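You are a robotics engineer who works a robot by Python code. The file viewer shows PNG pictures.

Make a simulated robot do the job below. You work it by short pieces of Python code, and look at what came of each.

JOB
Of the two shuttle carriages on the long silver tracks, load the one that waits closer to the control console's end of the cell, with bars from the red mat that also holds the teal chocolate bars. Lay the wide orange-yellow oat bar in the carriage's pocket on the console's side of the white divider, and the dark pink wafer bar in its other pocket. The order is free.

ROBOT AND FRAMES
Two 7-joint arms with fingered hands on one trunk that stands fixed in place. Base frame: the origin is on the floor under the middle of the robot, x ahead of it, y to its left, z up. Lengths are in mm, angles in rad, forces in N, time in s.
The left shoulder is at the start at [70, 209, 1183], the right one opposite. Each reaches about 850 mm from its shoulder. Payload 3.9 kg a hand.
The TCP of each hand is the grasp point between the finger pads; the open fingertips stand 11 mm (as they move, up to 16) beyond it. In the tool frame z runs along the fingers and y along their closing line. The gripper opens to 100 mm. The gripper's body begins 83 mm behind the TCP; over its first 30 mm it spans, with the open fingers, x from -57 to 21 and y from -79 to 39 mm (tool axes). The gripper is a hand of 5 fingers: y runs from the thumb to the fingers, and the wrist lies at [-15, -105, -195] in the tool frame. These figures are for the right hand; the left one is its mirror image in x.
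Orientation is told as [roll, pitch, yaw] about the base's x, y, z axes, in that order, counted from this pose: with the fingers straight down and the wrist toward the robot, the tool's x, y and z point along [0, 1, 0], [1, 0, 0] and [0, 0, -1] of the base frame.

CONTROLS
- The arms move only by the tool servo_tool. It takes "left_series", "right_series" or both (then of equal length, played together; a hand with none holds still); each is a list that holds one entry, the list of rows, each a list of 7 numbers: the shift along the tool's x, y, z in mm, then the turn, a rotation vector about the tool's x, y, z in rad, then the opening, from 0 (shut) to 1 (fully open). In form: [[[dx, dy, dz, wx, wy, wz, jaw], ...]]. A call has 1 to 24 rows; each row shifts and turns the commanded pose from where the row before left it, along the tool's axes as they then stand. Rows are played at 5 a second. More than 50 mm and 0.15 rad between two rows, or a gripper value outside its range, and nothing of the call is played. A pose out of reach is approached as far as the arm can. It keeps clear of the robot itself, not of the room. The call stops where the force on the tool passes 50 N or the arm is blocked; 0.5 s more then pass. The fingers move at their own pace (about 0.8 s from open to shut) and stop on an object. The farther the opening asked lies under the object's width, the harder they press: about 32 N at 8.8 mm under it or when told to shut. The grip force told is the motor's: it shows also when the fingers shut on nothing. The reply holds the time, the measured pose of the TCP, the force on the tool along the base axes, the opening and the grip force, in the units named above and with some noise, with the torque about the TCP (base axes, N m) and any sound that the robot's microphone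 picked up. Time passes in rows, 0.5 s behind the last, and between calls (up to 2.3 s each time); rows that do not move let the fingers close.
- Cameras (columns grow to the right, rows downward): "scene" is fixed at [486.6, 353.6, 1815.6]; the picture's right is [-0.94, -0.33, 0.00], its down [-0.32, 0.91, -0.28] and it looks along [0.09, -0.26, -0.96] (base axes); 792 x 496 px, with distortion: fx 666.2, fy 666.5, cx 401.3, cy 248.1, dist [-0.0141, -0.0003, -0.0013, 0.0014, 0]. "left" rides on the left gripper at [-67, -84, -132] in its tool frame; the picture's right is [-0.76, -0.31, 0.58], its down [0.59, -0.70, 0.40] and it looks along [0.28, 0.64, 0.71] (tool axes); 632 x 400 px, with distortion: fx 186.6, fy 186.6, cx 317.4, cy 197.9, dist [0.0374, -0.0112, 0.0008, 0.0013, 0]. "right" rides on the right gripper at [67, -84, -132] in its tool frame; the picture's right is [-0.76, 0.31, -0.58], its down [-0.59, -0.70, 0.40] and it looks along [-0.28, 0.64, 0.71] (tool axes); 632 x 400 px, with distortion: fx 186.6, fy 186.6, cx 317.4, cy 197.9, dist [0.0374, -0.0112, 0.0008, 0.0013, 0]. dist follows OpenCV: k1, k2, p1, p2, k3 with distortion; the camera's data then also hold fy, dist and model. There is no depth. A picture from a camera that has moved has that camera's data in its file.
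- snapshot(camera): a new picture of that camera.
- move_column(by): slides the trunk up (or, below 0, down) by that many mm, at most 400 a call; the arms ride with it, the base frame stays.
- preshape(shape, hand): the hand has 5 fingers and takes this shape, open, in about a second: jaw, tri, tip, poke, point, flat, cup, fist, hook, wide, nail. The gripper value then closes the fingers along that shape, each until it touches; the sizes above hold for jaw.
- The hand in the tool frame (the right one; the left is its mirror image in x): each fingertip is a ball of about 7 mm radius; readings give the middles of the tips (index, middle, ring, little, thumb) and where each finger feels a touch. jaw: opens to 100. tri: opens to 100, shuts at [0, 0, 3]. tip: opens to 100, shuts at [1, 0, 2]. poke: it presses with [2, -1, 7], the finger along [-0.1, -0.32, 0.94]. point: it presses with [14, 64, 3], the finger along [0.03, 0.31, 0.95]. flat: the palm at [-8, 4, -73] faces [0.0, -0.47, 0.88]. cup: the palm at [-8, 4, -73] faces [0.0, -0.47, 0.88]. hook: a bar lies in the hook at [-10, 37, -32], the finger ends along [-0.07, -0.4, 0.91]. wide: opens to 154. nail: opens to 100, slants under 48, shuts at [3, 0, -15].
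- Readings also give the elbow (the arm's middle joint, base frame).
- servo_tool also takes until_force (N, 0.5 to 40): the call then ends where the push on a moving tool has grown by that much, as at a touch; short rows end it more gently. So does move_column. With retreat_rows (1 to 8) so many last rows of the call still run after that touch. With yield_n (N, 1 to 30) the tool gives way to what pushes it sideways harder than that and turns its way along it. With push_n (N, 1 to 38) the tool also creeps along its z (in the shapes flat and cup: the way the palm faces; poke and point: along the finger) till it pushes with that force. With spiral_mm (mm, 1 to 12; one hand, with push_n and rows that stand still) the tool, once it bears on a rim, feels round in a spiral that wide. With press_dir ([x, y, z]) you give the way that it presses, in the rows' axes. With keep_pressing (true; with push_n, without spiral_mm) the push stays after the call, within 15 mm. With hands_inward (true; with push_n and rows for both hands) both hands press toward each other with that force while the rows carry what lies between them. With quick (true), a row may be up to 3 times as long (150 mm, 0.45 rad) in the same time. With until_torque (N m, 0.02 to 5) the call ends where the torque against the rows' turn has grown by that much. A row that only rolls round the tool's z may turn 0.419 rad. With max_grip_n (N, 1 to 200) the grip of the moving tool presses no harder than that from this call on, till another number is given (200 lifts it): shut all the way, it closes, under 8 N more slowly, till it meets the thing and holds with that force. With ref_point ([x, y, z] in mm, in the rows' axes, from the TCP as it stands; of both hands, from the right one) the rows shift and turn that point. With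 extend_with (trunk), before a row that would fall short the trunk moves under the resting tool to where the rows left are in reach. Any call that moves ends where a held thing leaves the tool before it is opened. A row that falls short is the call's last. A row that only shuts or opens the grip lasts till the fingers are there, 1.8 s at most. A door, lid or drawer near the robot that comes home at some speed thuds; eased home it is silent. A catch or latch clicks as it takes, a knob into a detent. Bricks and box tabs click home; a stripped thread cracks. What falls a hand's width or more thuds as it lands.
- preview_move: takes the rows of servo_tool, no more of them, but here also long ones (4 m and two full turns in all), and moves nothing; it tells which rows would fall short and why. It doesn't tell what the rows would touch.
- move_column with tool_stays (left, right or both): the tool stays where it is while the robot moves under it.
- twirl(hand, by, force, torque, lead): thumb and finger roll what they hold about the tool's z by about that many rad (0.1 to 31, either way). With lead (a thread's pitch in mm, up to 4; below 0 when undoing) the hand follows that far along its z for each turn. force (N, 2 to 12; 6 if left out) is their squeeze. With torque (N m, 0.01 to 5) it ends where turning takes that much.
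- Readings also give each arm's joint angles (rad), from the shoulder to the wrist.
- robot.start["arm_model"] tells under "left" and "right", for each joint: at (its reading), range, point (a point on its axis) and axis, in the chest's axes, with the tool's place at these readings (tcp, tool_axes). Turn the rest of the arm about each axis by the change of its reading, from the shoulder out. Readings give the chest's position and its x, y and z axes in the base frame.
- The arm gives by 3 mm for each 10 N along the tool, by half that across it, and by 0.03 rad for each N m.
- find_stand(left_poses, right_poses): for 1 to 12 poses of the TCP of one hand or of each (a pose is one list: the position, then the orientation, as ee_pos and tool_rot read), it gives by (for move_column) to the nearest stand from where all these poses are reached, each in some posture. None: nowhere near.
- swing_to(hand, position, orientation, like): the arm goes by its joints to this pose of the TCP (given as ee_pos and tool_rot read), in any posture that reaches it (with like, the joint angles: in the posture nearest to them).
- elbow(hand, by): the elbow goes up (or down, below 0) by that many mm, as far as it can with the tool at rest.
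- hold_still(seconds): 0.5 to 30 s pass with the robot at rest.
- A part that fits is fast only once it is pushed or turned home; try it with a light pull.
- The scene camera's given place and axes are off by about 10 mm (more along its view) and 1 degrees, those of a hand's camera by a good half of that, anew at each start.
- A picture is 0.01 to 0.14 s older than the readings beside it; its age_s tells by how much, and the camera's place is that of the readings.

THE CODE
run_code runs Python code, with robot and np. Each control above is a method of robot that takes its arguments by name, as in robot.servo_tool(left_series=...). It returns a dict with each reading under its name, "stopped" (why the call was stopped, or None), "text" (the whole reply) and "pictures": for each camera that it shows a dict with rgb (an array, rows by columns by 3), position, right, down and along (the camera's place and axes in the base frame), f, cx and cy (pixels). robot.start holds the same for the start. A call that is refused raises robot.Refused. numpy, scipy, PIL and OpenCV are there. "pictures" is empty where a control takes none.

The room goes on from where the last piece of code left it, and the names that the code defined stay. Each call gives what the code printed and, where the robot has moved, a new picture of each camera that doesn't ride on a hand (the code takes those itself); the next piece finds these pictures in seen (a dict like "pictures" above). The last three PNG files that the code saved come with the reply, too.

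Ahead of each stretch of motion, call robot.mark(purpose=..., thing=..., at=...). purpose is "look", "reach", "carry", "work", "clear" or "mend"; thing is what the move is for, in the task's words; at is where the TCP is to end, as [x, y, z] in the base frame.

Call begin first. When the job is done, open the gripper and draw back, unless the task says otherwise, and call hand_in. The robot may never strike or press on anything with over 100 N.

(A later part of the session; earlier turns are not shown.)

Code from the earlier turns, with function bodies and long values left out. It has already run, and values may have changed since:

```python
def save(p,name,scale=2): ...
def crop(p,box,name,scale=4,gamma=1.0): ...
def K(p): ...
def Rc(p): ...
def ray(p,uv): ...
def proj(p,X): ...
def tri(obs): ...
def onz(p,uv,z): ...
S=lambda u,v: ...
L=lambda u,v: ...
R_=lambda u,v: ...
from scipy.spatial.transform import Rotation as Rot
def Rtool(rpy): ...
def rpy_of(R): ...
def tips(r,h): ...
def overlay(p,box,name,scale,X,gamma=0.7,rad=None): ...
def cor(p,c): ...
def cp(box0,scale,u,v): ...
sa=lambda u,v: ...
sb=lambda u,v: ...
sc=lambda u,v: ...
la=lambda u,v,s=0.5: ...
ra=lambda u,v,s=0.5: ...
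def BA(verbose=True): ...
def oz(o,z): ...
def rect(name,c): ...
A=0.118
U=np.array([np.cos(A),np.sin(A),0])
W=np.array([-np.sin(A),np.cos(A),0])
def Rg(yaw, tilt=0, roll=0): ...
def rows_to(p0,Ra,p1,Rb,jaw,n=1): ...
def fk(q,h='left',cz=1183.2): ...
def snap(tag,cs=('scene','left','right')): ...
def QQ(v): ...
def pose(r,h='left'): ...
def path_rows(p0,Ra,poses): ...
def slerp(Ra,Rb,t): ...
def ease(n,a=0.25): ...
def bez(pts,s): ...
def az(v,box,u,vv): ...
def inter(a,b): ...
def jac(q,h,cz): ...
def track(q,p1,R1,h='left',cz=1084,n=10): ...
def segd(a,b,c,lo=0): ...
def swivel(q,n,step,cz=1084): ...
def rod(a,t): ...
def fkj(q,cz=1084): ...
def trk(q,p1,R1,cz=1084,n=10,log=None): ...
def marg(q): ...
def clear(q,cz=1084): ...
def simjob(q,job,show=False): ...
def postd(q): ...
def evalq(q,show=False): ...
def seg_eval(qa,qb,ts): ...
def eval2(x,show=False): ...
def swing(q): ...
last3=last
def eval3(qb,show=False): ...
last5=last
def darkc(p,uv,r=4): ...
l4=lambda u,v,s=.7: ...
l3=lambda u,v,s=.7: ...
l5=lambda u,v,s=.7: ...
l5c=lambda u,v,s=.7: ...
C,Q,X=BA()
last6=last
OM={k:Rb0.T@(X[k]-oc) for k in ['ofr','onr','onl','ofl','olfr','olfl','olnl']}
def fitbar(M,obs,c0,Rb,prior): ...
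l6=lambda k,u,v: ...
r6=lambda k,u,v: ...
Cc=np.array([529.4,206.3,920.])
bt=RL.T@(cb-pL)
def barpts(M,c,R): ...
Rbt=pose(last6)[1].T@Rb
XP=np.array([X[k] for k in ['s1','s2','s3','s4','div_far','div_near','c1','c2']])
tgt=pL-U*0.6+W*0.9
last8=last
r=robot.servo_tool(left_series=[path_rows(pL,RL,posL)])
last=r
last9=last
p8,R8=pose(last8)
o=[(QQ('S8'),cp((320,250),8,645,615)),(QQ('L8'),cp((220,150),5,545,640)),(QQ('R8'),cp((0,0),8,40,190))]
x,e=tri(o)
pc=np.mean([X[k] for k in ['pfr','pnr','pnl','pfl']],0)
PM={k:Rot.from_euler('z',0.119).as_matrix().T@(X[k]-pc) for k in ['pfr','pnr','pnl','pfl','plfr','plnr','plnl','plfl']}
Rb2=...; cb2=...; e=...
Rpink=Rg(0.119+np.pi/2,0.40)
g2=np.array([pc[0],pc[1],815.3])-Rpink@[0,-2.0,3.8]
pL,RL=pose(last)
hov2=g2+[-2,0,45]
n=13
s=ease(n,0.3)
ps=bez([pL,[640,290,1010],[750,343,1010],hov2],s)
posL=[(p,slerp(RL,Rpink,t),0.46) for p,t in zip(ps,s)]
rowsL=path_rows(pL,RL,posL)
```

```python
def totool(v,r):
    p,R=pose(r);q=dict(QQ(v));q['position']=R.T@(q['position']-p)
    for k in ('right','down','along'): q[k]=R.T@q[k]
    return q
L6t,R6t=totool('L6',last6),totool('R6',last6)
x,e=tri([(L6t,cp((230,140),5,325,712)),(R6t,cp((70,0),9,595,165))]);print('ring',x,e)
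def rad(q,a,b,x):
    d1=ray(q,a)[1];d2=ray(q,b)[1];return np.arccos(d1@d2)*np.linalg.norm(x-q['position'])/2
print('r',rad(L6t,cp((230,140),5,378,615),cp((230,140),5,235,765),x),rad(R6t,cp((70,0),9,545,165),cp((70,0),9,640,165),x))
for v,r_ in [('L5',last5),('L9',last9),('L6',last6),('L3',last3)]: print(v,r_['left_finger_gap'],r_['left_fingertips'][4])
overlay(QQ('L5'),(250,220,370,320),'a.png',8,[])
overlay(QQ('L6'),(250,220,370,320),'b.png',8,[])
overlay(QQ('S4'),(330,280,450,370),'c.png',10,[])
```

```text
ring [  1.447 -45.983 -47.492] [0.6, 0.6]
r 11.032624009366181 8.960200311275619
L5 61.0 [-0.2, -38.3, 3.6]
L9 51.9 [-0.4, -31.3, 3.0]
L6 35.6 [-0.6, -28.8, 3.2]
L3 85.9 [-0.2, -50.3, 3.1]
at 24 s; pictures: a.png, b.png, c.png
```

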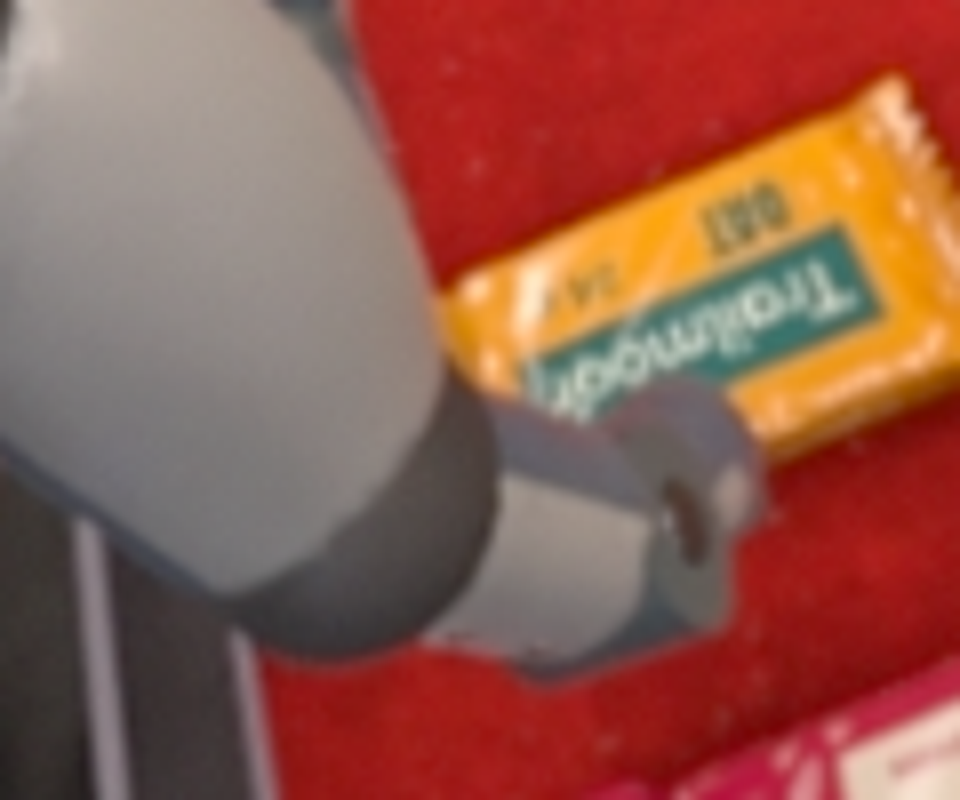

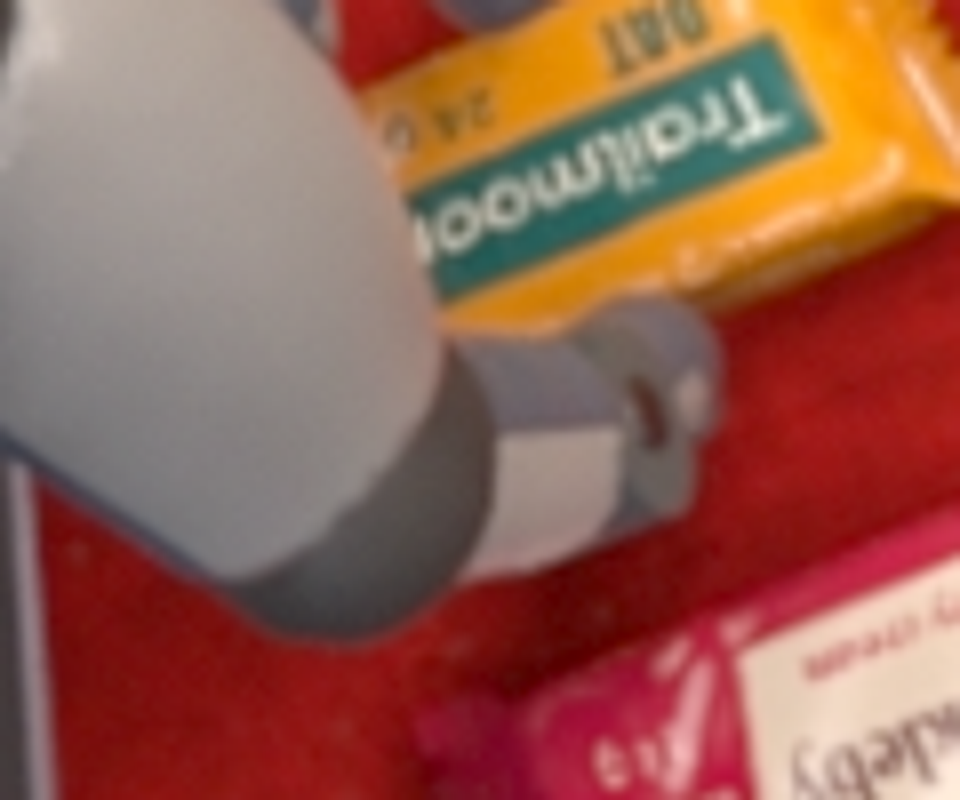

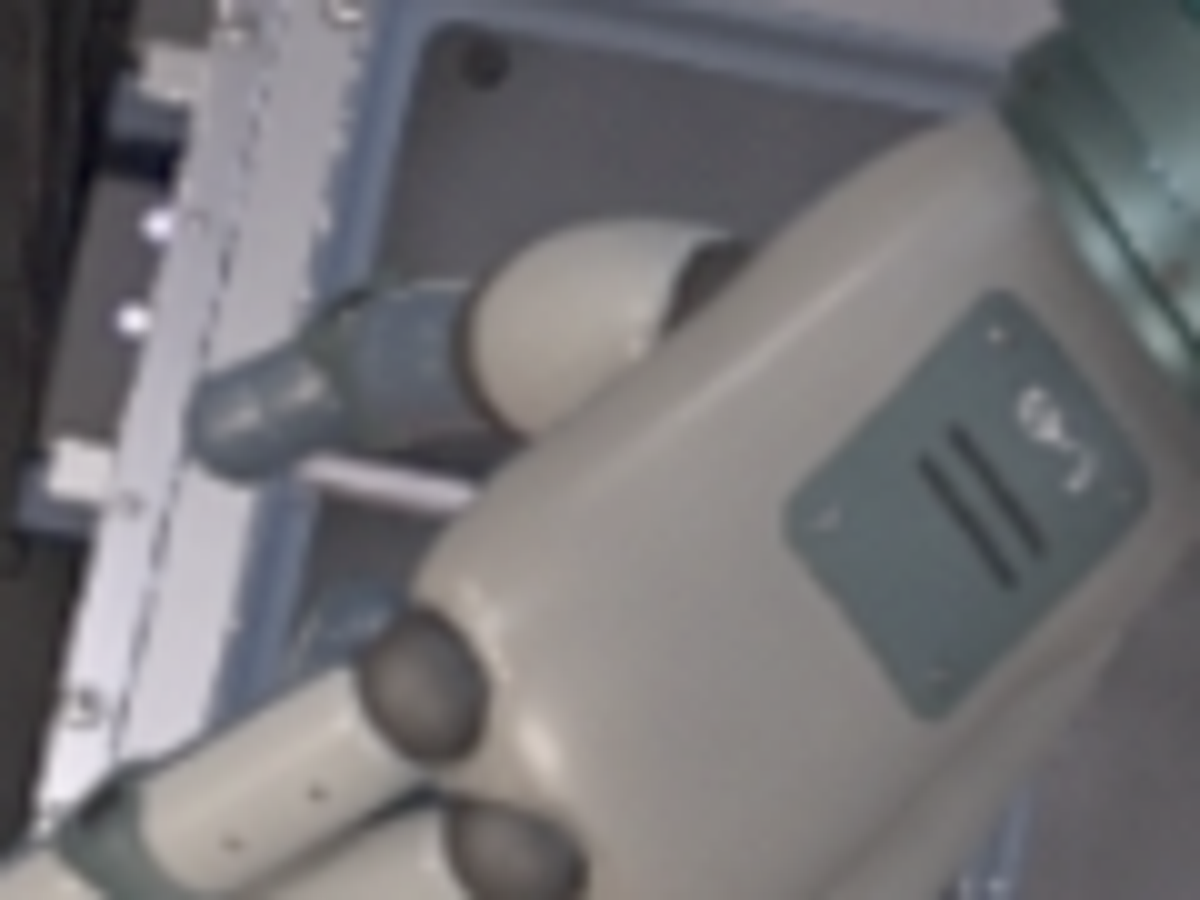

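```python
pc2=np.array([754.4,343.9,815.6])
g2=pc2-Rpink@[0,-3.2,3.6]
robot.mark(purpose='reach',thing='dark pink wafer bar',at=[float(x) for x in g2.round()])
hov2=g2+[-1,0,38]
ps=bez([pL,[640,290,1010],[750,345,1010],hov2],s)
posL=[(p,slerp(RL,Rpink,t),0.46) for p,t in zip(ps,s)]
r=robot.servo_tool(left_series=[path_rows(pL,RL,posL)]);print(r['text']);last=r
print(g2,hov2,clear(np.array(r['left_joint angles'])))
snap('10');last10=last
PX=np.array([X[k] for k in PM])
overlay(QQ('L10'),(230,150,500,400),'a.png',5,np.vstack([PX,tips(last,'left')[[0,4]],[X['tnr']+(X['tfr']-X['tnr'])*t for t in np.linspace(0,.6,7)]]))
overlay(QQ('R10'),(0,0,240,110),'b.png',6,[])
```

```text
time: 27.2
left_ee_pos: [753.5, 346.9, 858.0]
left_tool_rot: [-0.405, 0.004, 1.687]
left_wrist_force: [-0.5, 0.7, -0.4]
left_moment: [0.01, -0.02, 0.01]
left_finger_gap: 46.3
left_grasp_force: 0.0
left_shape: tip
left_fingertips: [[-0.9, 30.6, 3.2], [8.9, -10.9, -33.4], [24.0, -16.2, -41.2], [32.2, -15.9, -48.5], [-0.5, -31.2, 2.8]]
left_joint angles: [1.827, 0.187, 0.384, 0.689, 1.508, 1.319, -1.246]
left_elbow: [350.1, 250.2, 1128.6]
right_ee_pos: [583.3, -171.5, 1079.3]
right_tool_rot: [0.0, -0.005, 0.361]
right_wrist_force: [-0.2, 0.1, 0.3]
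right_moment: [0.02, 0.02, -0.03]
right_finger_gap: 100.0
right_grasp_force: 0.1
right_shape: jaw
right_fingertips: [[6.5, 55.5, 0.1], [-11.6, 57.8, 4.2], [-27.6, 57.7, 0.0], [-43.2, 52.0, -21.9], [0.0, -58.0, 2.5]]
right_joint angles: [2.73, 0.668, 0.578, 1.691, -0.656, -0.956, 0.478]
right_elbow: [184.7, -376.5, 1289.9]
left joints allow a turn about the tool's z of: [2.793, -0.175]
trunk travel left (down, up): [-726.0, 114.0]
chest position: [-0.0, 0.9, 1083.6]
chest axes: [[1.0, 0.0, 0.0], [0.0, 1.0, 0.0001], [0.0, -0.0001, 1.0]]
stops so far: 1
[752.628 346.912 818.915] [751.628 346.912 856.915] (156, 112)
at 27 s; pictures: scene, a.png, b.png
```

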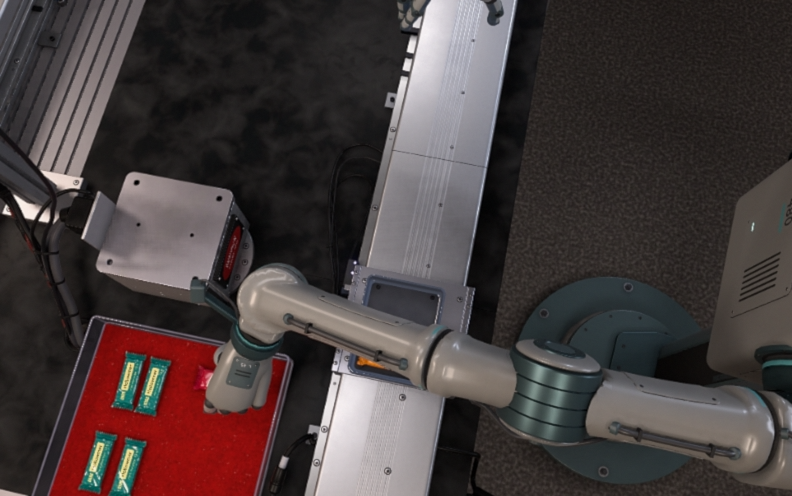

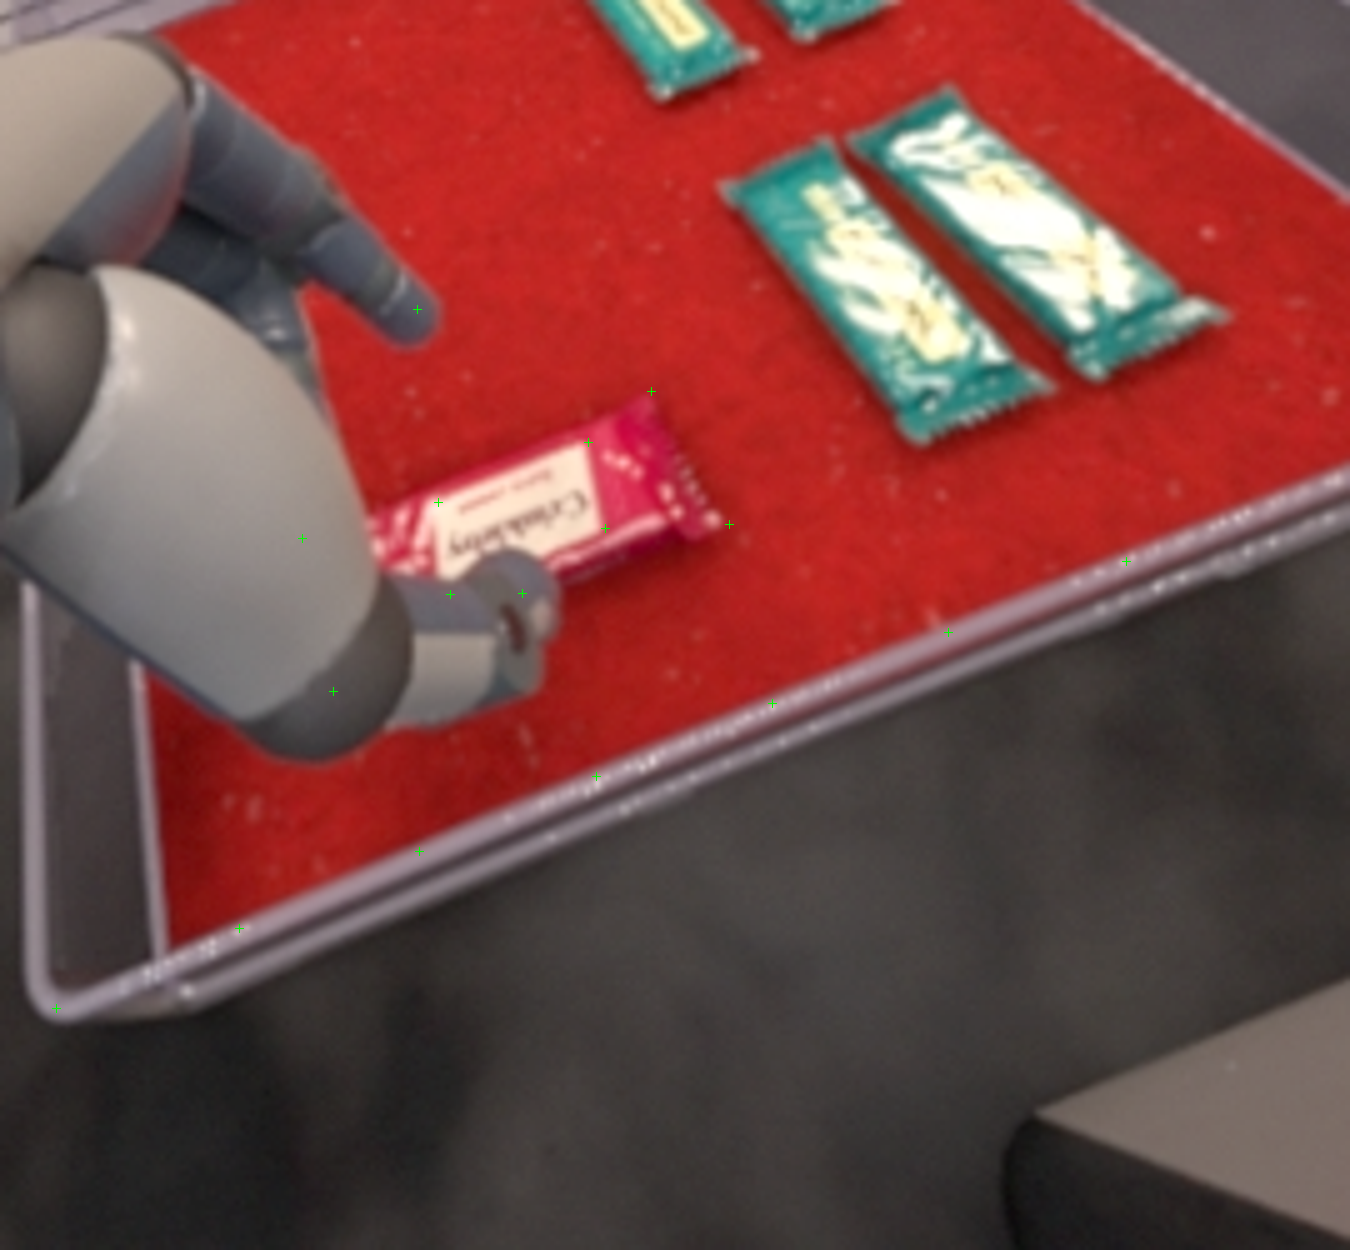

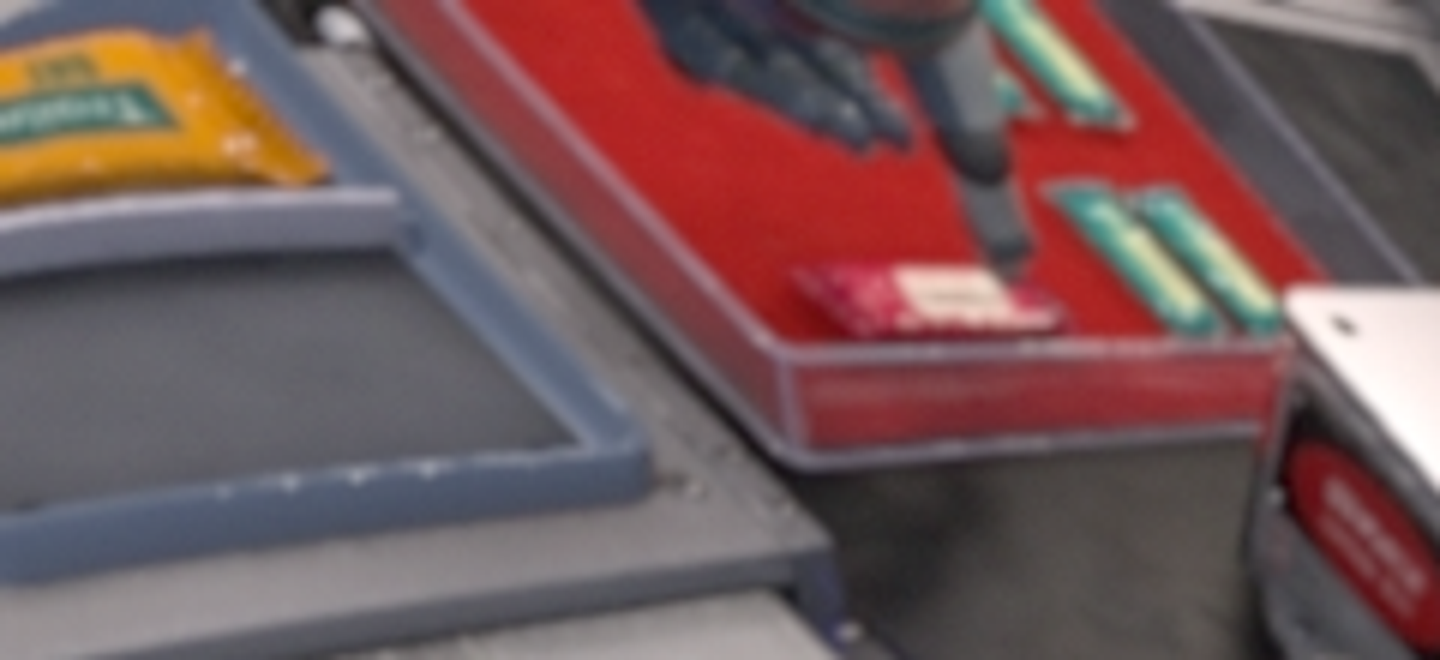

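```python
pL,RL=pose(last)
gt=g2+W*0.7+[0,0,-0.6]
posL=[(pL+(gt-pL)*t,slerp(RL,Rpink,t),0.46) for t in [0.125,0.25,0.375,0.5,0.625,0.75,0.86,0.95,1]]
r=robot.servo_tool(left_series=[path_rows(pL,RL,posL)],until_force=3);last=r
print(r['stopped'],r['left_ee_pos'],r['left_wrist_force'],r.get('left_touch'),tips(r,'left')[[0,4]])
if r['stopped'] is None:
    r=robot.servo_tool(left_series=[[[0,0,0,0,0,0,0.0],[0,0,0,0,0,0,0.0]]],max_grip_n=8);last=r
print(r['text'])
snap('11');last11=last
overlay(QQ('L11'),(230,150,500,400),'a.png',5,np.vstack([PX,tips(last,'left')[[0,4]]]))
overlay(QQ('R11'),(70,0,220,80),'b.png',9,np.vstack([PX[:4],tips(last,'left')[[0,4]]]))
```

```text
None [751.2, 346.4, 818.9] [0.2, 0.4, 0.1] None [[749.666 377.022 816.191]
 [756.432 315.593 816.648]]
time: 32.1
left_ee_pos: [751.2, 346.4, 818.9]
left_tool_rot: [-0.405, 0.004, 1.687]
left_wrist_force: [0.0, -0.4, 0.6]
left_mean force: [0.05, 0.1, -0.04]
left_moment: [0.01, 0.02, 0.0]
left_finger_gap: 24.9
left_grasp_force: 8.0
left_shape: tip
left_fingertips: [[-0.1, 22.9, 4.4], [9.1, -14.6, -37.1], [23.9, -17.8, -44.5], [32.0, -17.5, -53.8], [0.4, -16.3, 3.0]]
left_touch: [[-0.3, 18.7, 3.7], -, -, -, [-1.4, -10.5, 3.1]]
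left_joint angles: [1.751, 0.182, 0.391, 0.665, 1.494, 1.276, -1.187]
left_elbow: [353.1, 250.7, 1109.7]
right_ee_pos: [583.4, -171.5, 1079.3]
right_tool_rot: [0.0, -0.005, 0.361]
right_wrist_force: [-0.4, -0.2, -0.7]
right_mean force: [0.05, 0.12, 0.0]
right_moment: [-0.01, -0.01, 0.02]
right_finger_gap: 100.0
right_grasp_force: 0.0
right_shape: jaw
right_fingertips: [[6.5, 55.5, 0.1], [-11.6, 57.8, 4.2], [-27.6, 57.7, 0.0], [-43.2, 52.0, -21.9], [0.0, -58.0, 2.5]]
right_joint angles: [2.73, 0.668, 0.578, 1.691, -0.656, -0.956, 0.478]
right_elbow: [184.7, -376.5, 1289.9]
left joints allow a turn about the tool's z of: [2.793, -0.175]
trunk travel left (down, up): [-726.0, 114.0]
chest position: [0.1, 1.0, 1083.6]
chest axes: [[1.0, 0.0, -0.0001], [0.0, 1.0, 0.0], [0.0001, 0.0, 1.0]]
stops so far: 1
at 32 s; pictures: scene, a.png, b.png
```

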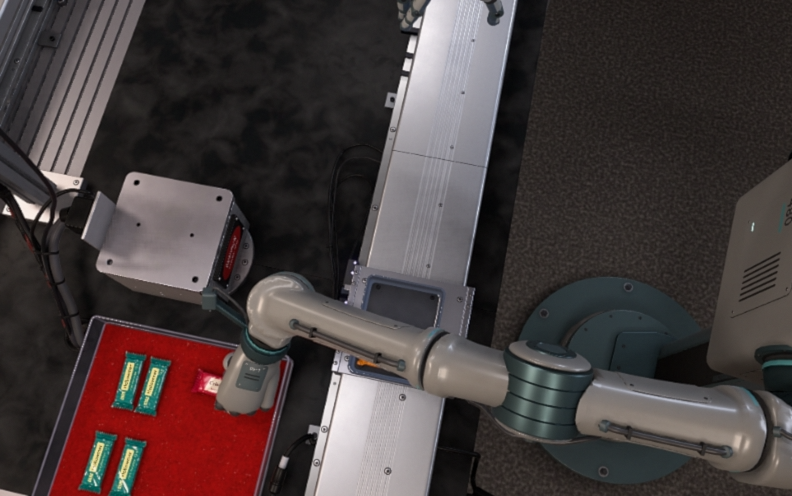

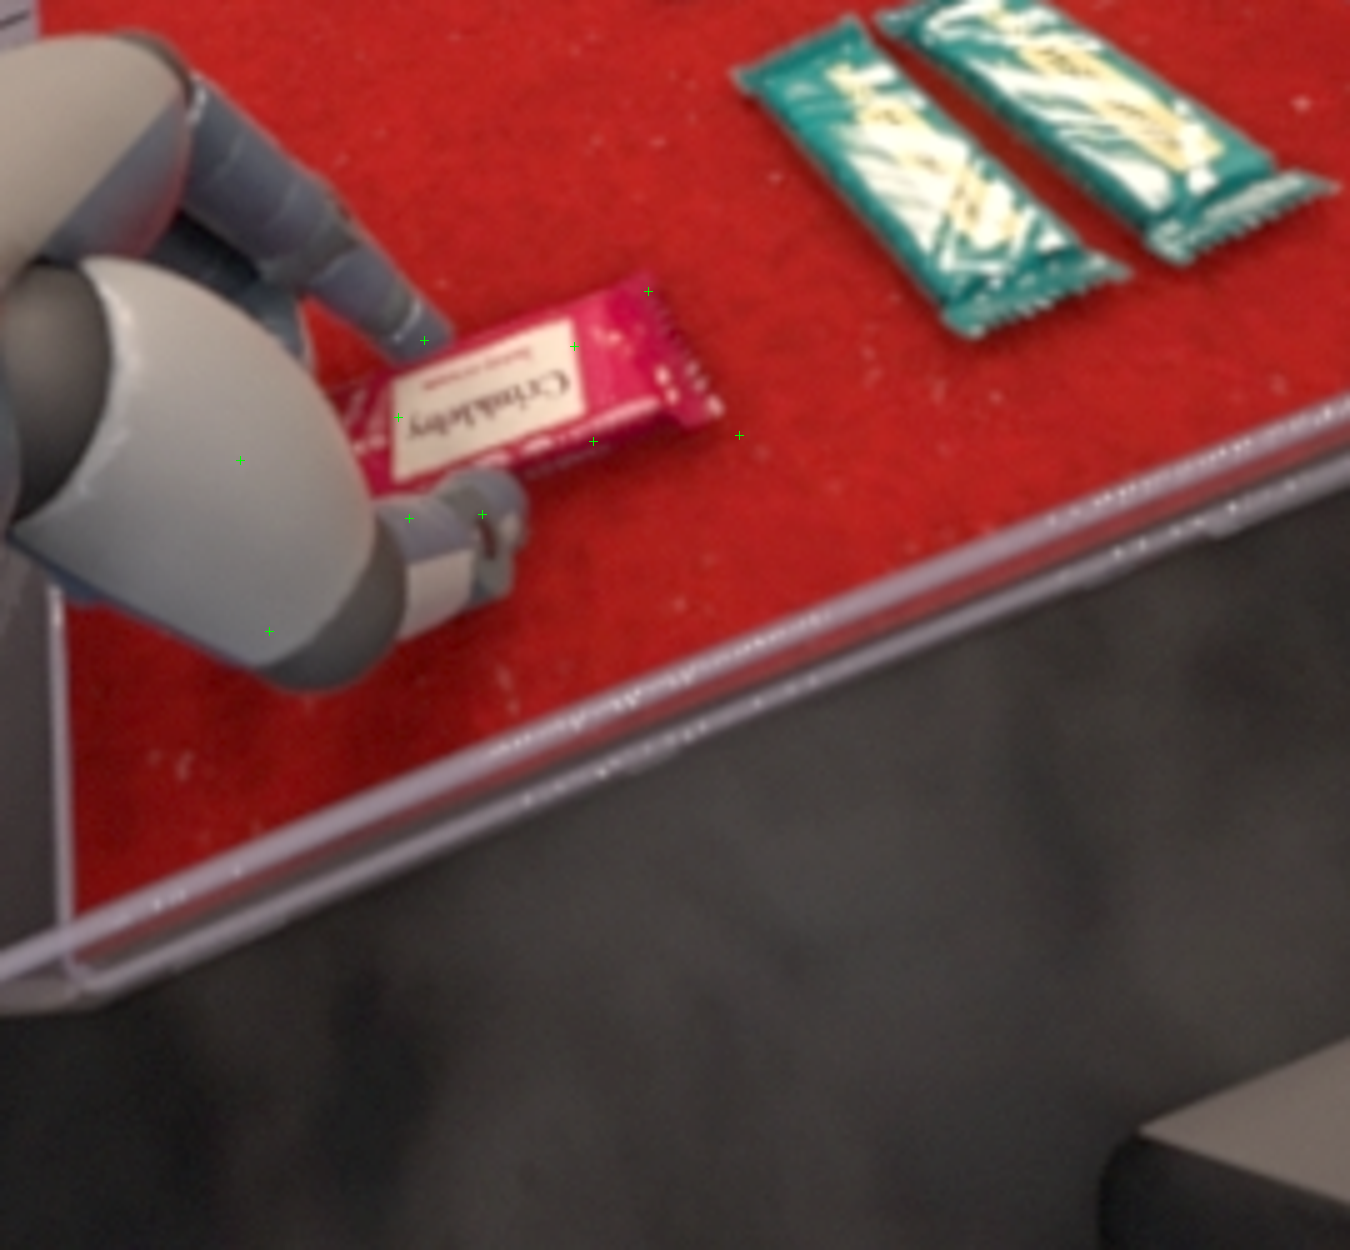

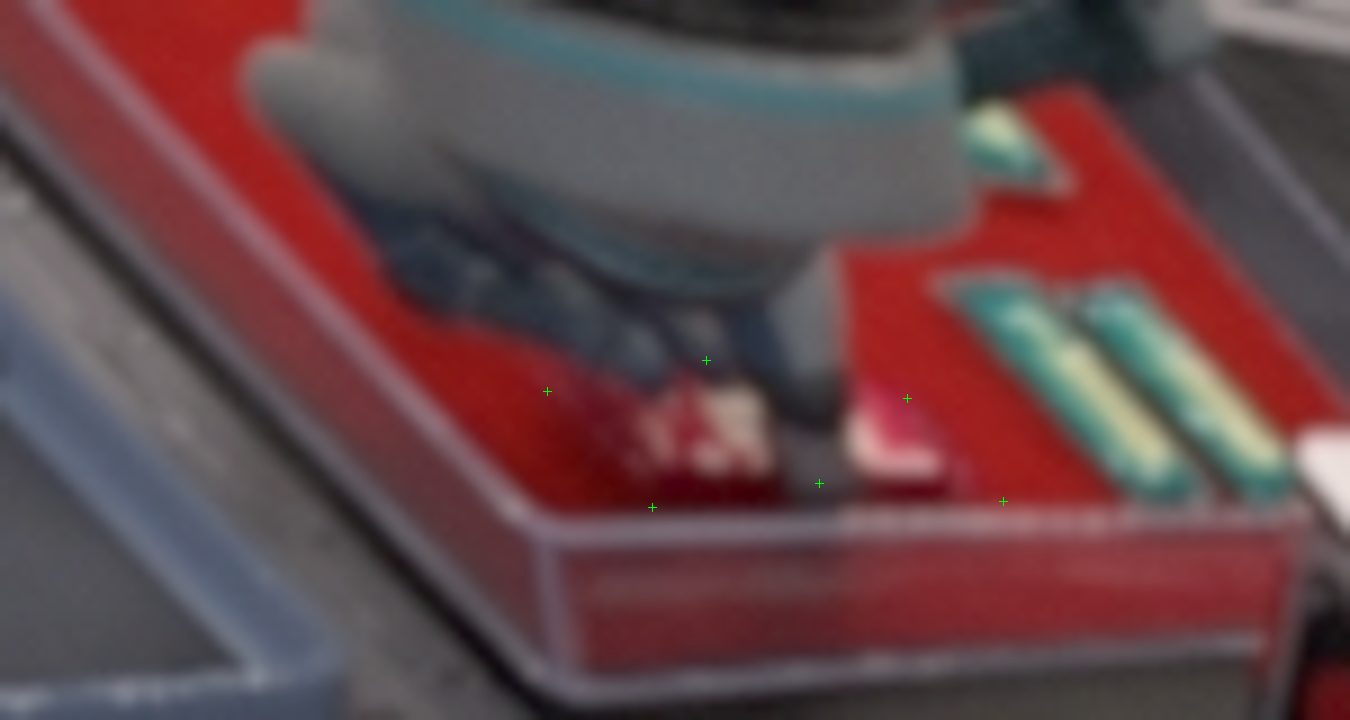

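```python
l11=lambda k,u,v:(k,'L11',np.array(cp((230,150),5,u,v)),0.7)
cb2,Rb2,e=fitbar(PM,[l11('pfl',646,268),l11('pfr',726,410),l11('plfl',572,319),l11('plfr',585,410),l11('plnl',392,378),l11('plnr',390,484)],pc,Rot.from_euler('z',0.119).as_matrix(),[10,10,.7,.02,.02,.2])
pL,RL=pose(last)
bt2=RL.T@(cb2-pL);Rbt2=RL.T@Rb2
print(cb2,Rot.from_matrix(Rb2).as_euler('xyz'),e,'in tool',bt2)
dyaw=A-Rot.from_matrix(Rb2).as_euler('xyz')[2]
Rpl=Rot.from_euler('z',dyaw).as_matrix()@RL
PK2=Cc-W*29.5-U*0.6
h2=PK2+[0,0,34]-Rpl@bt2
n=15;s=ease(n,0.3)
ps=bez([pL,pL+[0,3,170],[700,320,1040],h2+[15,10,65],h2],s)
posL=[(p,slerp(RL,Rpl,t),0.0) for p,t in zip(ps,s)]
print(dyaw,h2);print([(round(p@U),round(p@W),round(p[2])) for p in ps])
rowsL=path_rows(pL,RL,posL);print(np.linalg.norm(np.array(rowsL)[:,:3],axis=1).max())
sj=simjob(np.array(last['left_joint angles']),[(p,R) for p,R,j in posL]);print(sj)
pv=robot.preview_move(left_series=[rowsL])['text'];print(pv)
if 'every row is in reach' in pv and sj[0]>110 and abs(dyaw)<0.1:
    robot.mark(purpose='carry',thing='dark pink wafer bar',at=[float(x) for x in (h2-[0,0,27]).round()])
    r=robot.servo_tool(left_series=[rowsL]);print(r['text']);last=r
    snap('12');last12=last;pL,RL=pose(last)
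    B=barpts(PM,pL+RL@bt2,RL@Rbt2)
    overlay(QQ('L12'),(220,150,500,400),'a.png',5,np.vstack([XP,B]))
    overlay(QQ('S12'),(320,250,490,410),'b.png',8,np.vstack([XP,B]))
    overlay(QQ('R12'),(0,0,160,130),'c.png',8,[])
```

```text
[754.829 350.976 813.994] [ 0.003 -0.008  0.064] [-0.2  0.3 -0.2  0.5 -0.9  0.2 -1.2  0.4  0.3  0.9  2.3 -1.6] in tool [-1.874  4.144  6.123]
0.05397429289367377 [528.9   172.169 958.906]
[(787, 256, 827), (786, 256, 843), (785, 255, 868), (780, 253, 901), (769, 248, 936), (751, 238, 968), (725, 223, 991), (695, 205, 1004), (663, 185, 1010), (632, 164, 1010), (601, 144, 1003), (574, 127, 992), (557, 116, 979), (548, 110, 966), (545, 109, 959)]
37.761382424111034
(148, 78, 0.33)
every row is in reach
left fingertips at the last pose, as now bent (base frame): [[529.0, 194.0, 955.0], [511.0, 154.0, 990.0], [496.0, 147.0, 992.0], [484.0, 146.0, 996.0], [535.0, 156.0, 956.0]]
time: 35.5
left_ee_pos: [530.1, 172.0, 958.1]
left_tool_rot: [-0.398, -0.003, 1.742]
left_wrist_force: [0.3, 0.8, -0.5]
left_moment: [-0.01, -0.04, 0.03]
left_finger_gap: 24.7
left_grasp_force: 8.1
left_shape: tip
left_fingertips: [[-0.1, 22.9, 4.4], [8.7, -15.2, -49.8], [23.1, -20.5, -55.1], [32.7, -17.2, -62.1], [0.0, -14.6, 3.5]]
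left_touch: [[0.1, 18.1, 4.1], -, -, -, [-1.0, -10.4, 2.9]]
left_joint angles: [2.621, 0.087, 0.51, 1.857, 1.566, 1.553, -0.702]
left_elbow: [235.7, 218.6, 1321.3]
right_ee_pos: [583.3, -171.5, 1079.4]
right_tool_rot: [0.0, -0.005, 0.361]
right_wrist_force: [-0.1, -0.2, 0.0]
right_moment: [-0.02, -0.01, -0.06]
right_finger_gap: 100.0
right_grasp_force: 0.1
right_shape: jaw
right_fingertips: [[6.5, 55.5, 0.1], [-11.6, 57.8, 4.2], [-27.6, 57.7, 0.0], [-43.2, 52.0, -21.9], [0.0, -58.0, 2.5]]
right_joint angles: [2.731, 0.668, 0.578, 1.689, -0.656, -0.956, 0.478]
right_elbow: [185.8, -377.4, 1288.3]
left joints allow a turn about the tool's z of: [6.283, -4.014]
trunk travel left (down, up): [-726.0, 114.0]
chest position: [-0.0, 0.9, 1083.2]
chest axes: [[1.0, 0.0, 0.0], [0.0, 1.0, 0.0001], [0.0, -0.0001, 1.0]]
stops so far: 1
at 36 s; pictures: scene, a.png, b.png, c.png
```

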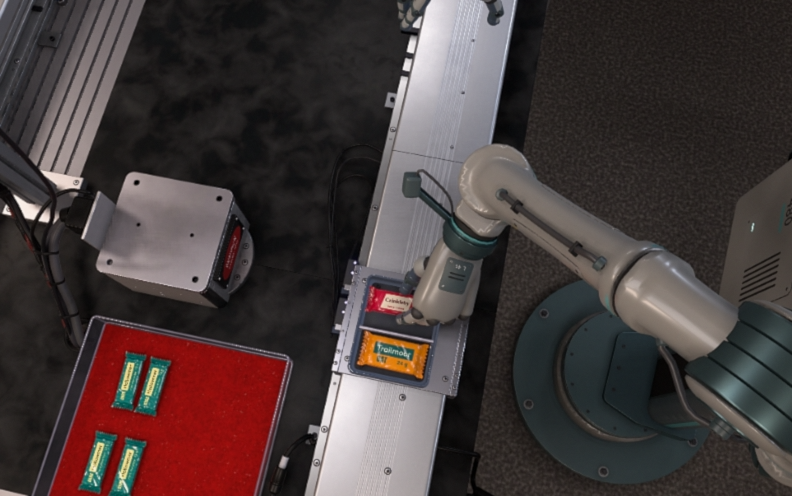

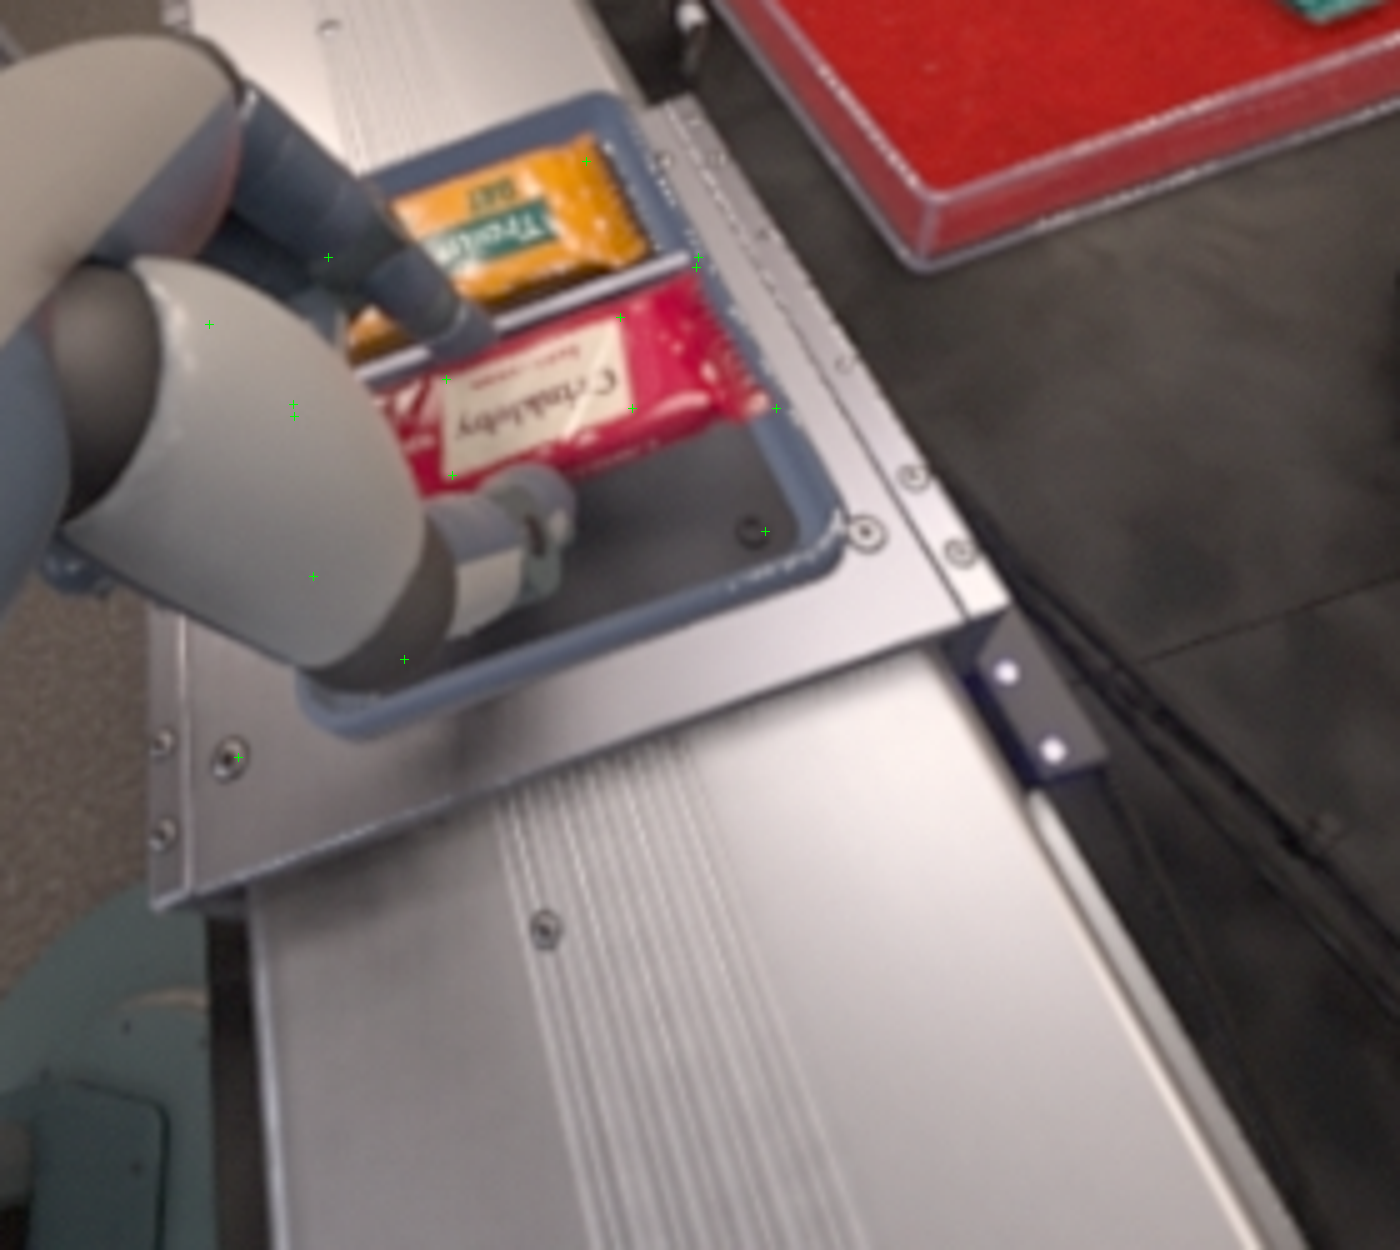

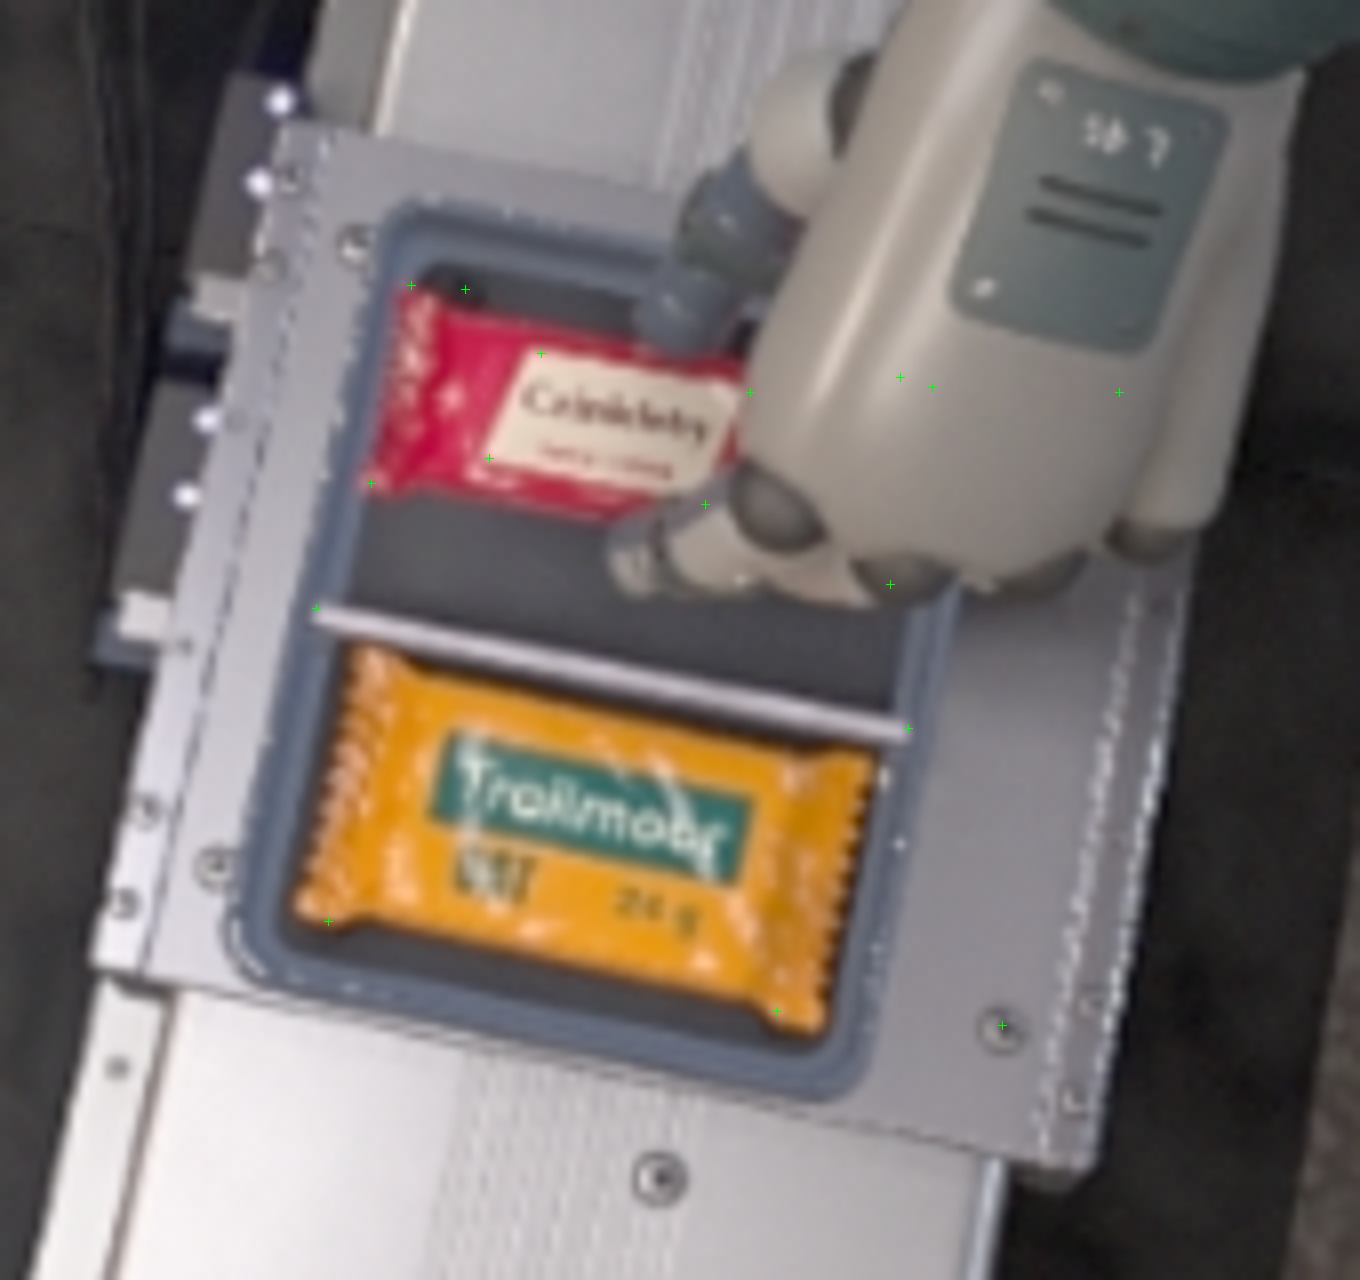

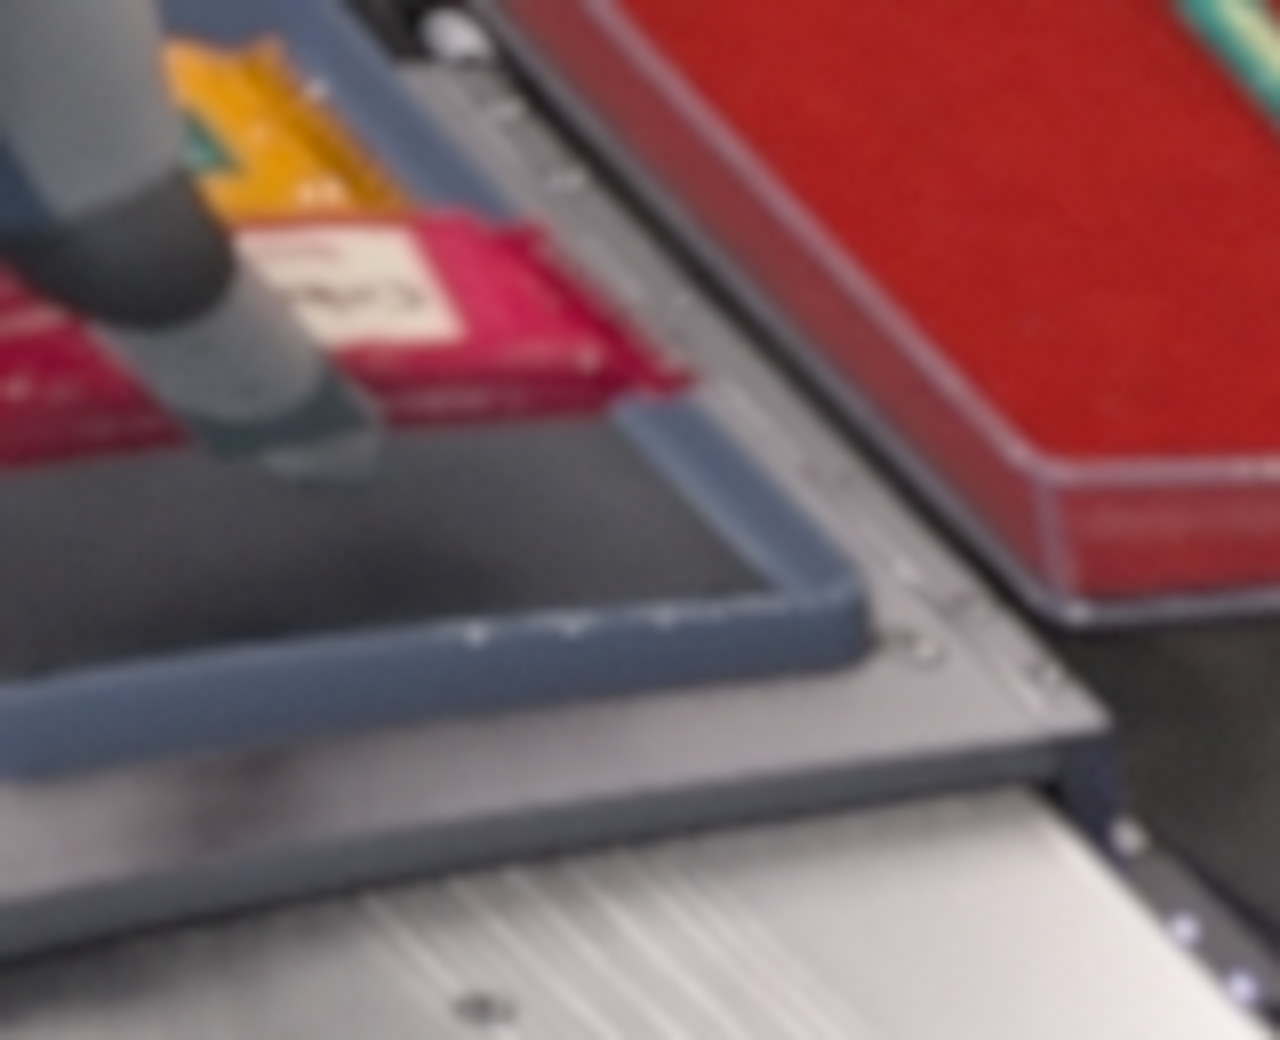

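```python
pL,RL=pose(last)
tgt=pL-U*1.6+W*1.2;tgt[2]=929
posL=[(pL+(tgt-pL)*np.array([min(1,t*2),min(1,t*2),t]),RL,0.0) for t in [0.17,0.34,0.5,0.63,0.73,0.81,0.88,0.94,1]]
r=robot.servo_tool(left_series=[path_rows(pL,RL,posL)],until_force=2);print(r['text']);last=r
snap('13');last13=last;pL,RL=pose(last)
print('bar centre',pL+RL@bt2)
overlay(QQ('L13'),(220,150,500,400),'a.png',5,[])
overlay(QQ('S13'),(320,250,490,410),'b.png',8,[])
overlay(QQ('R13'),(0,0,160,130),'c.png',8,[])
```

```text
time: 37.6
left_ee_pos: [529.0, 173.1, 935.2]
left_tool_rot: [-0.396, -0.001, 1.741]
left_wrist_force: [0.1, -0.8, -0.1]
left_moment: [0.01, 0.01, 0.02]
left_finger_gap: 24.8
left_grasp_force: 8.3
left_shape: tip
left_fingertips: [[-0.1, 22.9, 4.4], [8.7, -15.2, -49.8], [23.1, -20.5, -55.1], [32.7, -17.2, -62.1], [-0.5, -14.9, 3.0]]
left_touch: [[0.0, 19.3, 4.0], -, -, -, [-0.8, -10.0, 3.5]]
left_joint angles: [2.574, 0.086, 0.506, 1.876, 1.543, 1.518, -0.632]
left_elbow: [247.2, 218.0, 1312.4]
right_ee_pos: [583.3, -171.5, 1079.3]
right_tool_rot: [0.0, -0.005, 0.361]
right_wrist_force: [0.5, 0.2, 0.7]
right_moment: [-0.02, 0.01, -0.02]
right_finger_gap: 100.0
right_grasp_force: 0.0
right_shape: jaw
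right_fingertips: [[6.5, 55.5, 0.1], [-11.6, 57.8, 4.2], [-27.6, 57.7, 0.0], [-43.2, 52.0, -21.9], [0.0, -58.0, 2.5]]
right_joint angles: [2.73, 0.668, 0.578, 1.689, -0.656, -0.956, 0.478]
right_elbow: [185.8, -377.4, 1288.3]
left joints allow a turn about the tool's z of: [6.283, -3.84]
trunk travel left (down, up): [-726.0, 114.0]
chest position: [-0.0, 1.0, 1083.2]
chest axes: [[1.0, 0.0, 0.0], [0.0, 1.0, 0.0], [0.0, 0.0, 1.0]]
stops so far: 1
stopped in row 8 (left hand): the force on the tool changed by as much as was asked; the commanded pose now lies on the row's line, as far along as the tool got
bar centre [532.329 177.882 930.277]
at 38 s; pictures: scene, a.png, b.png, c.png
```

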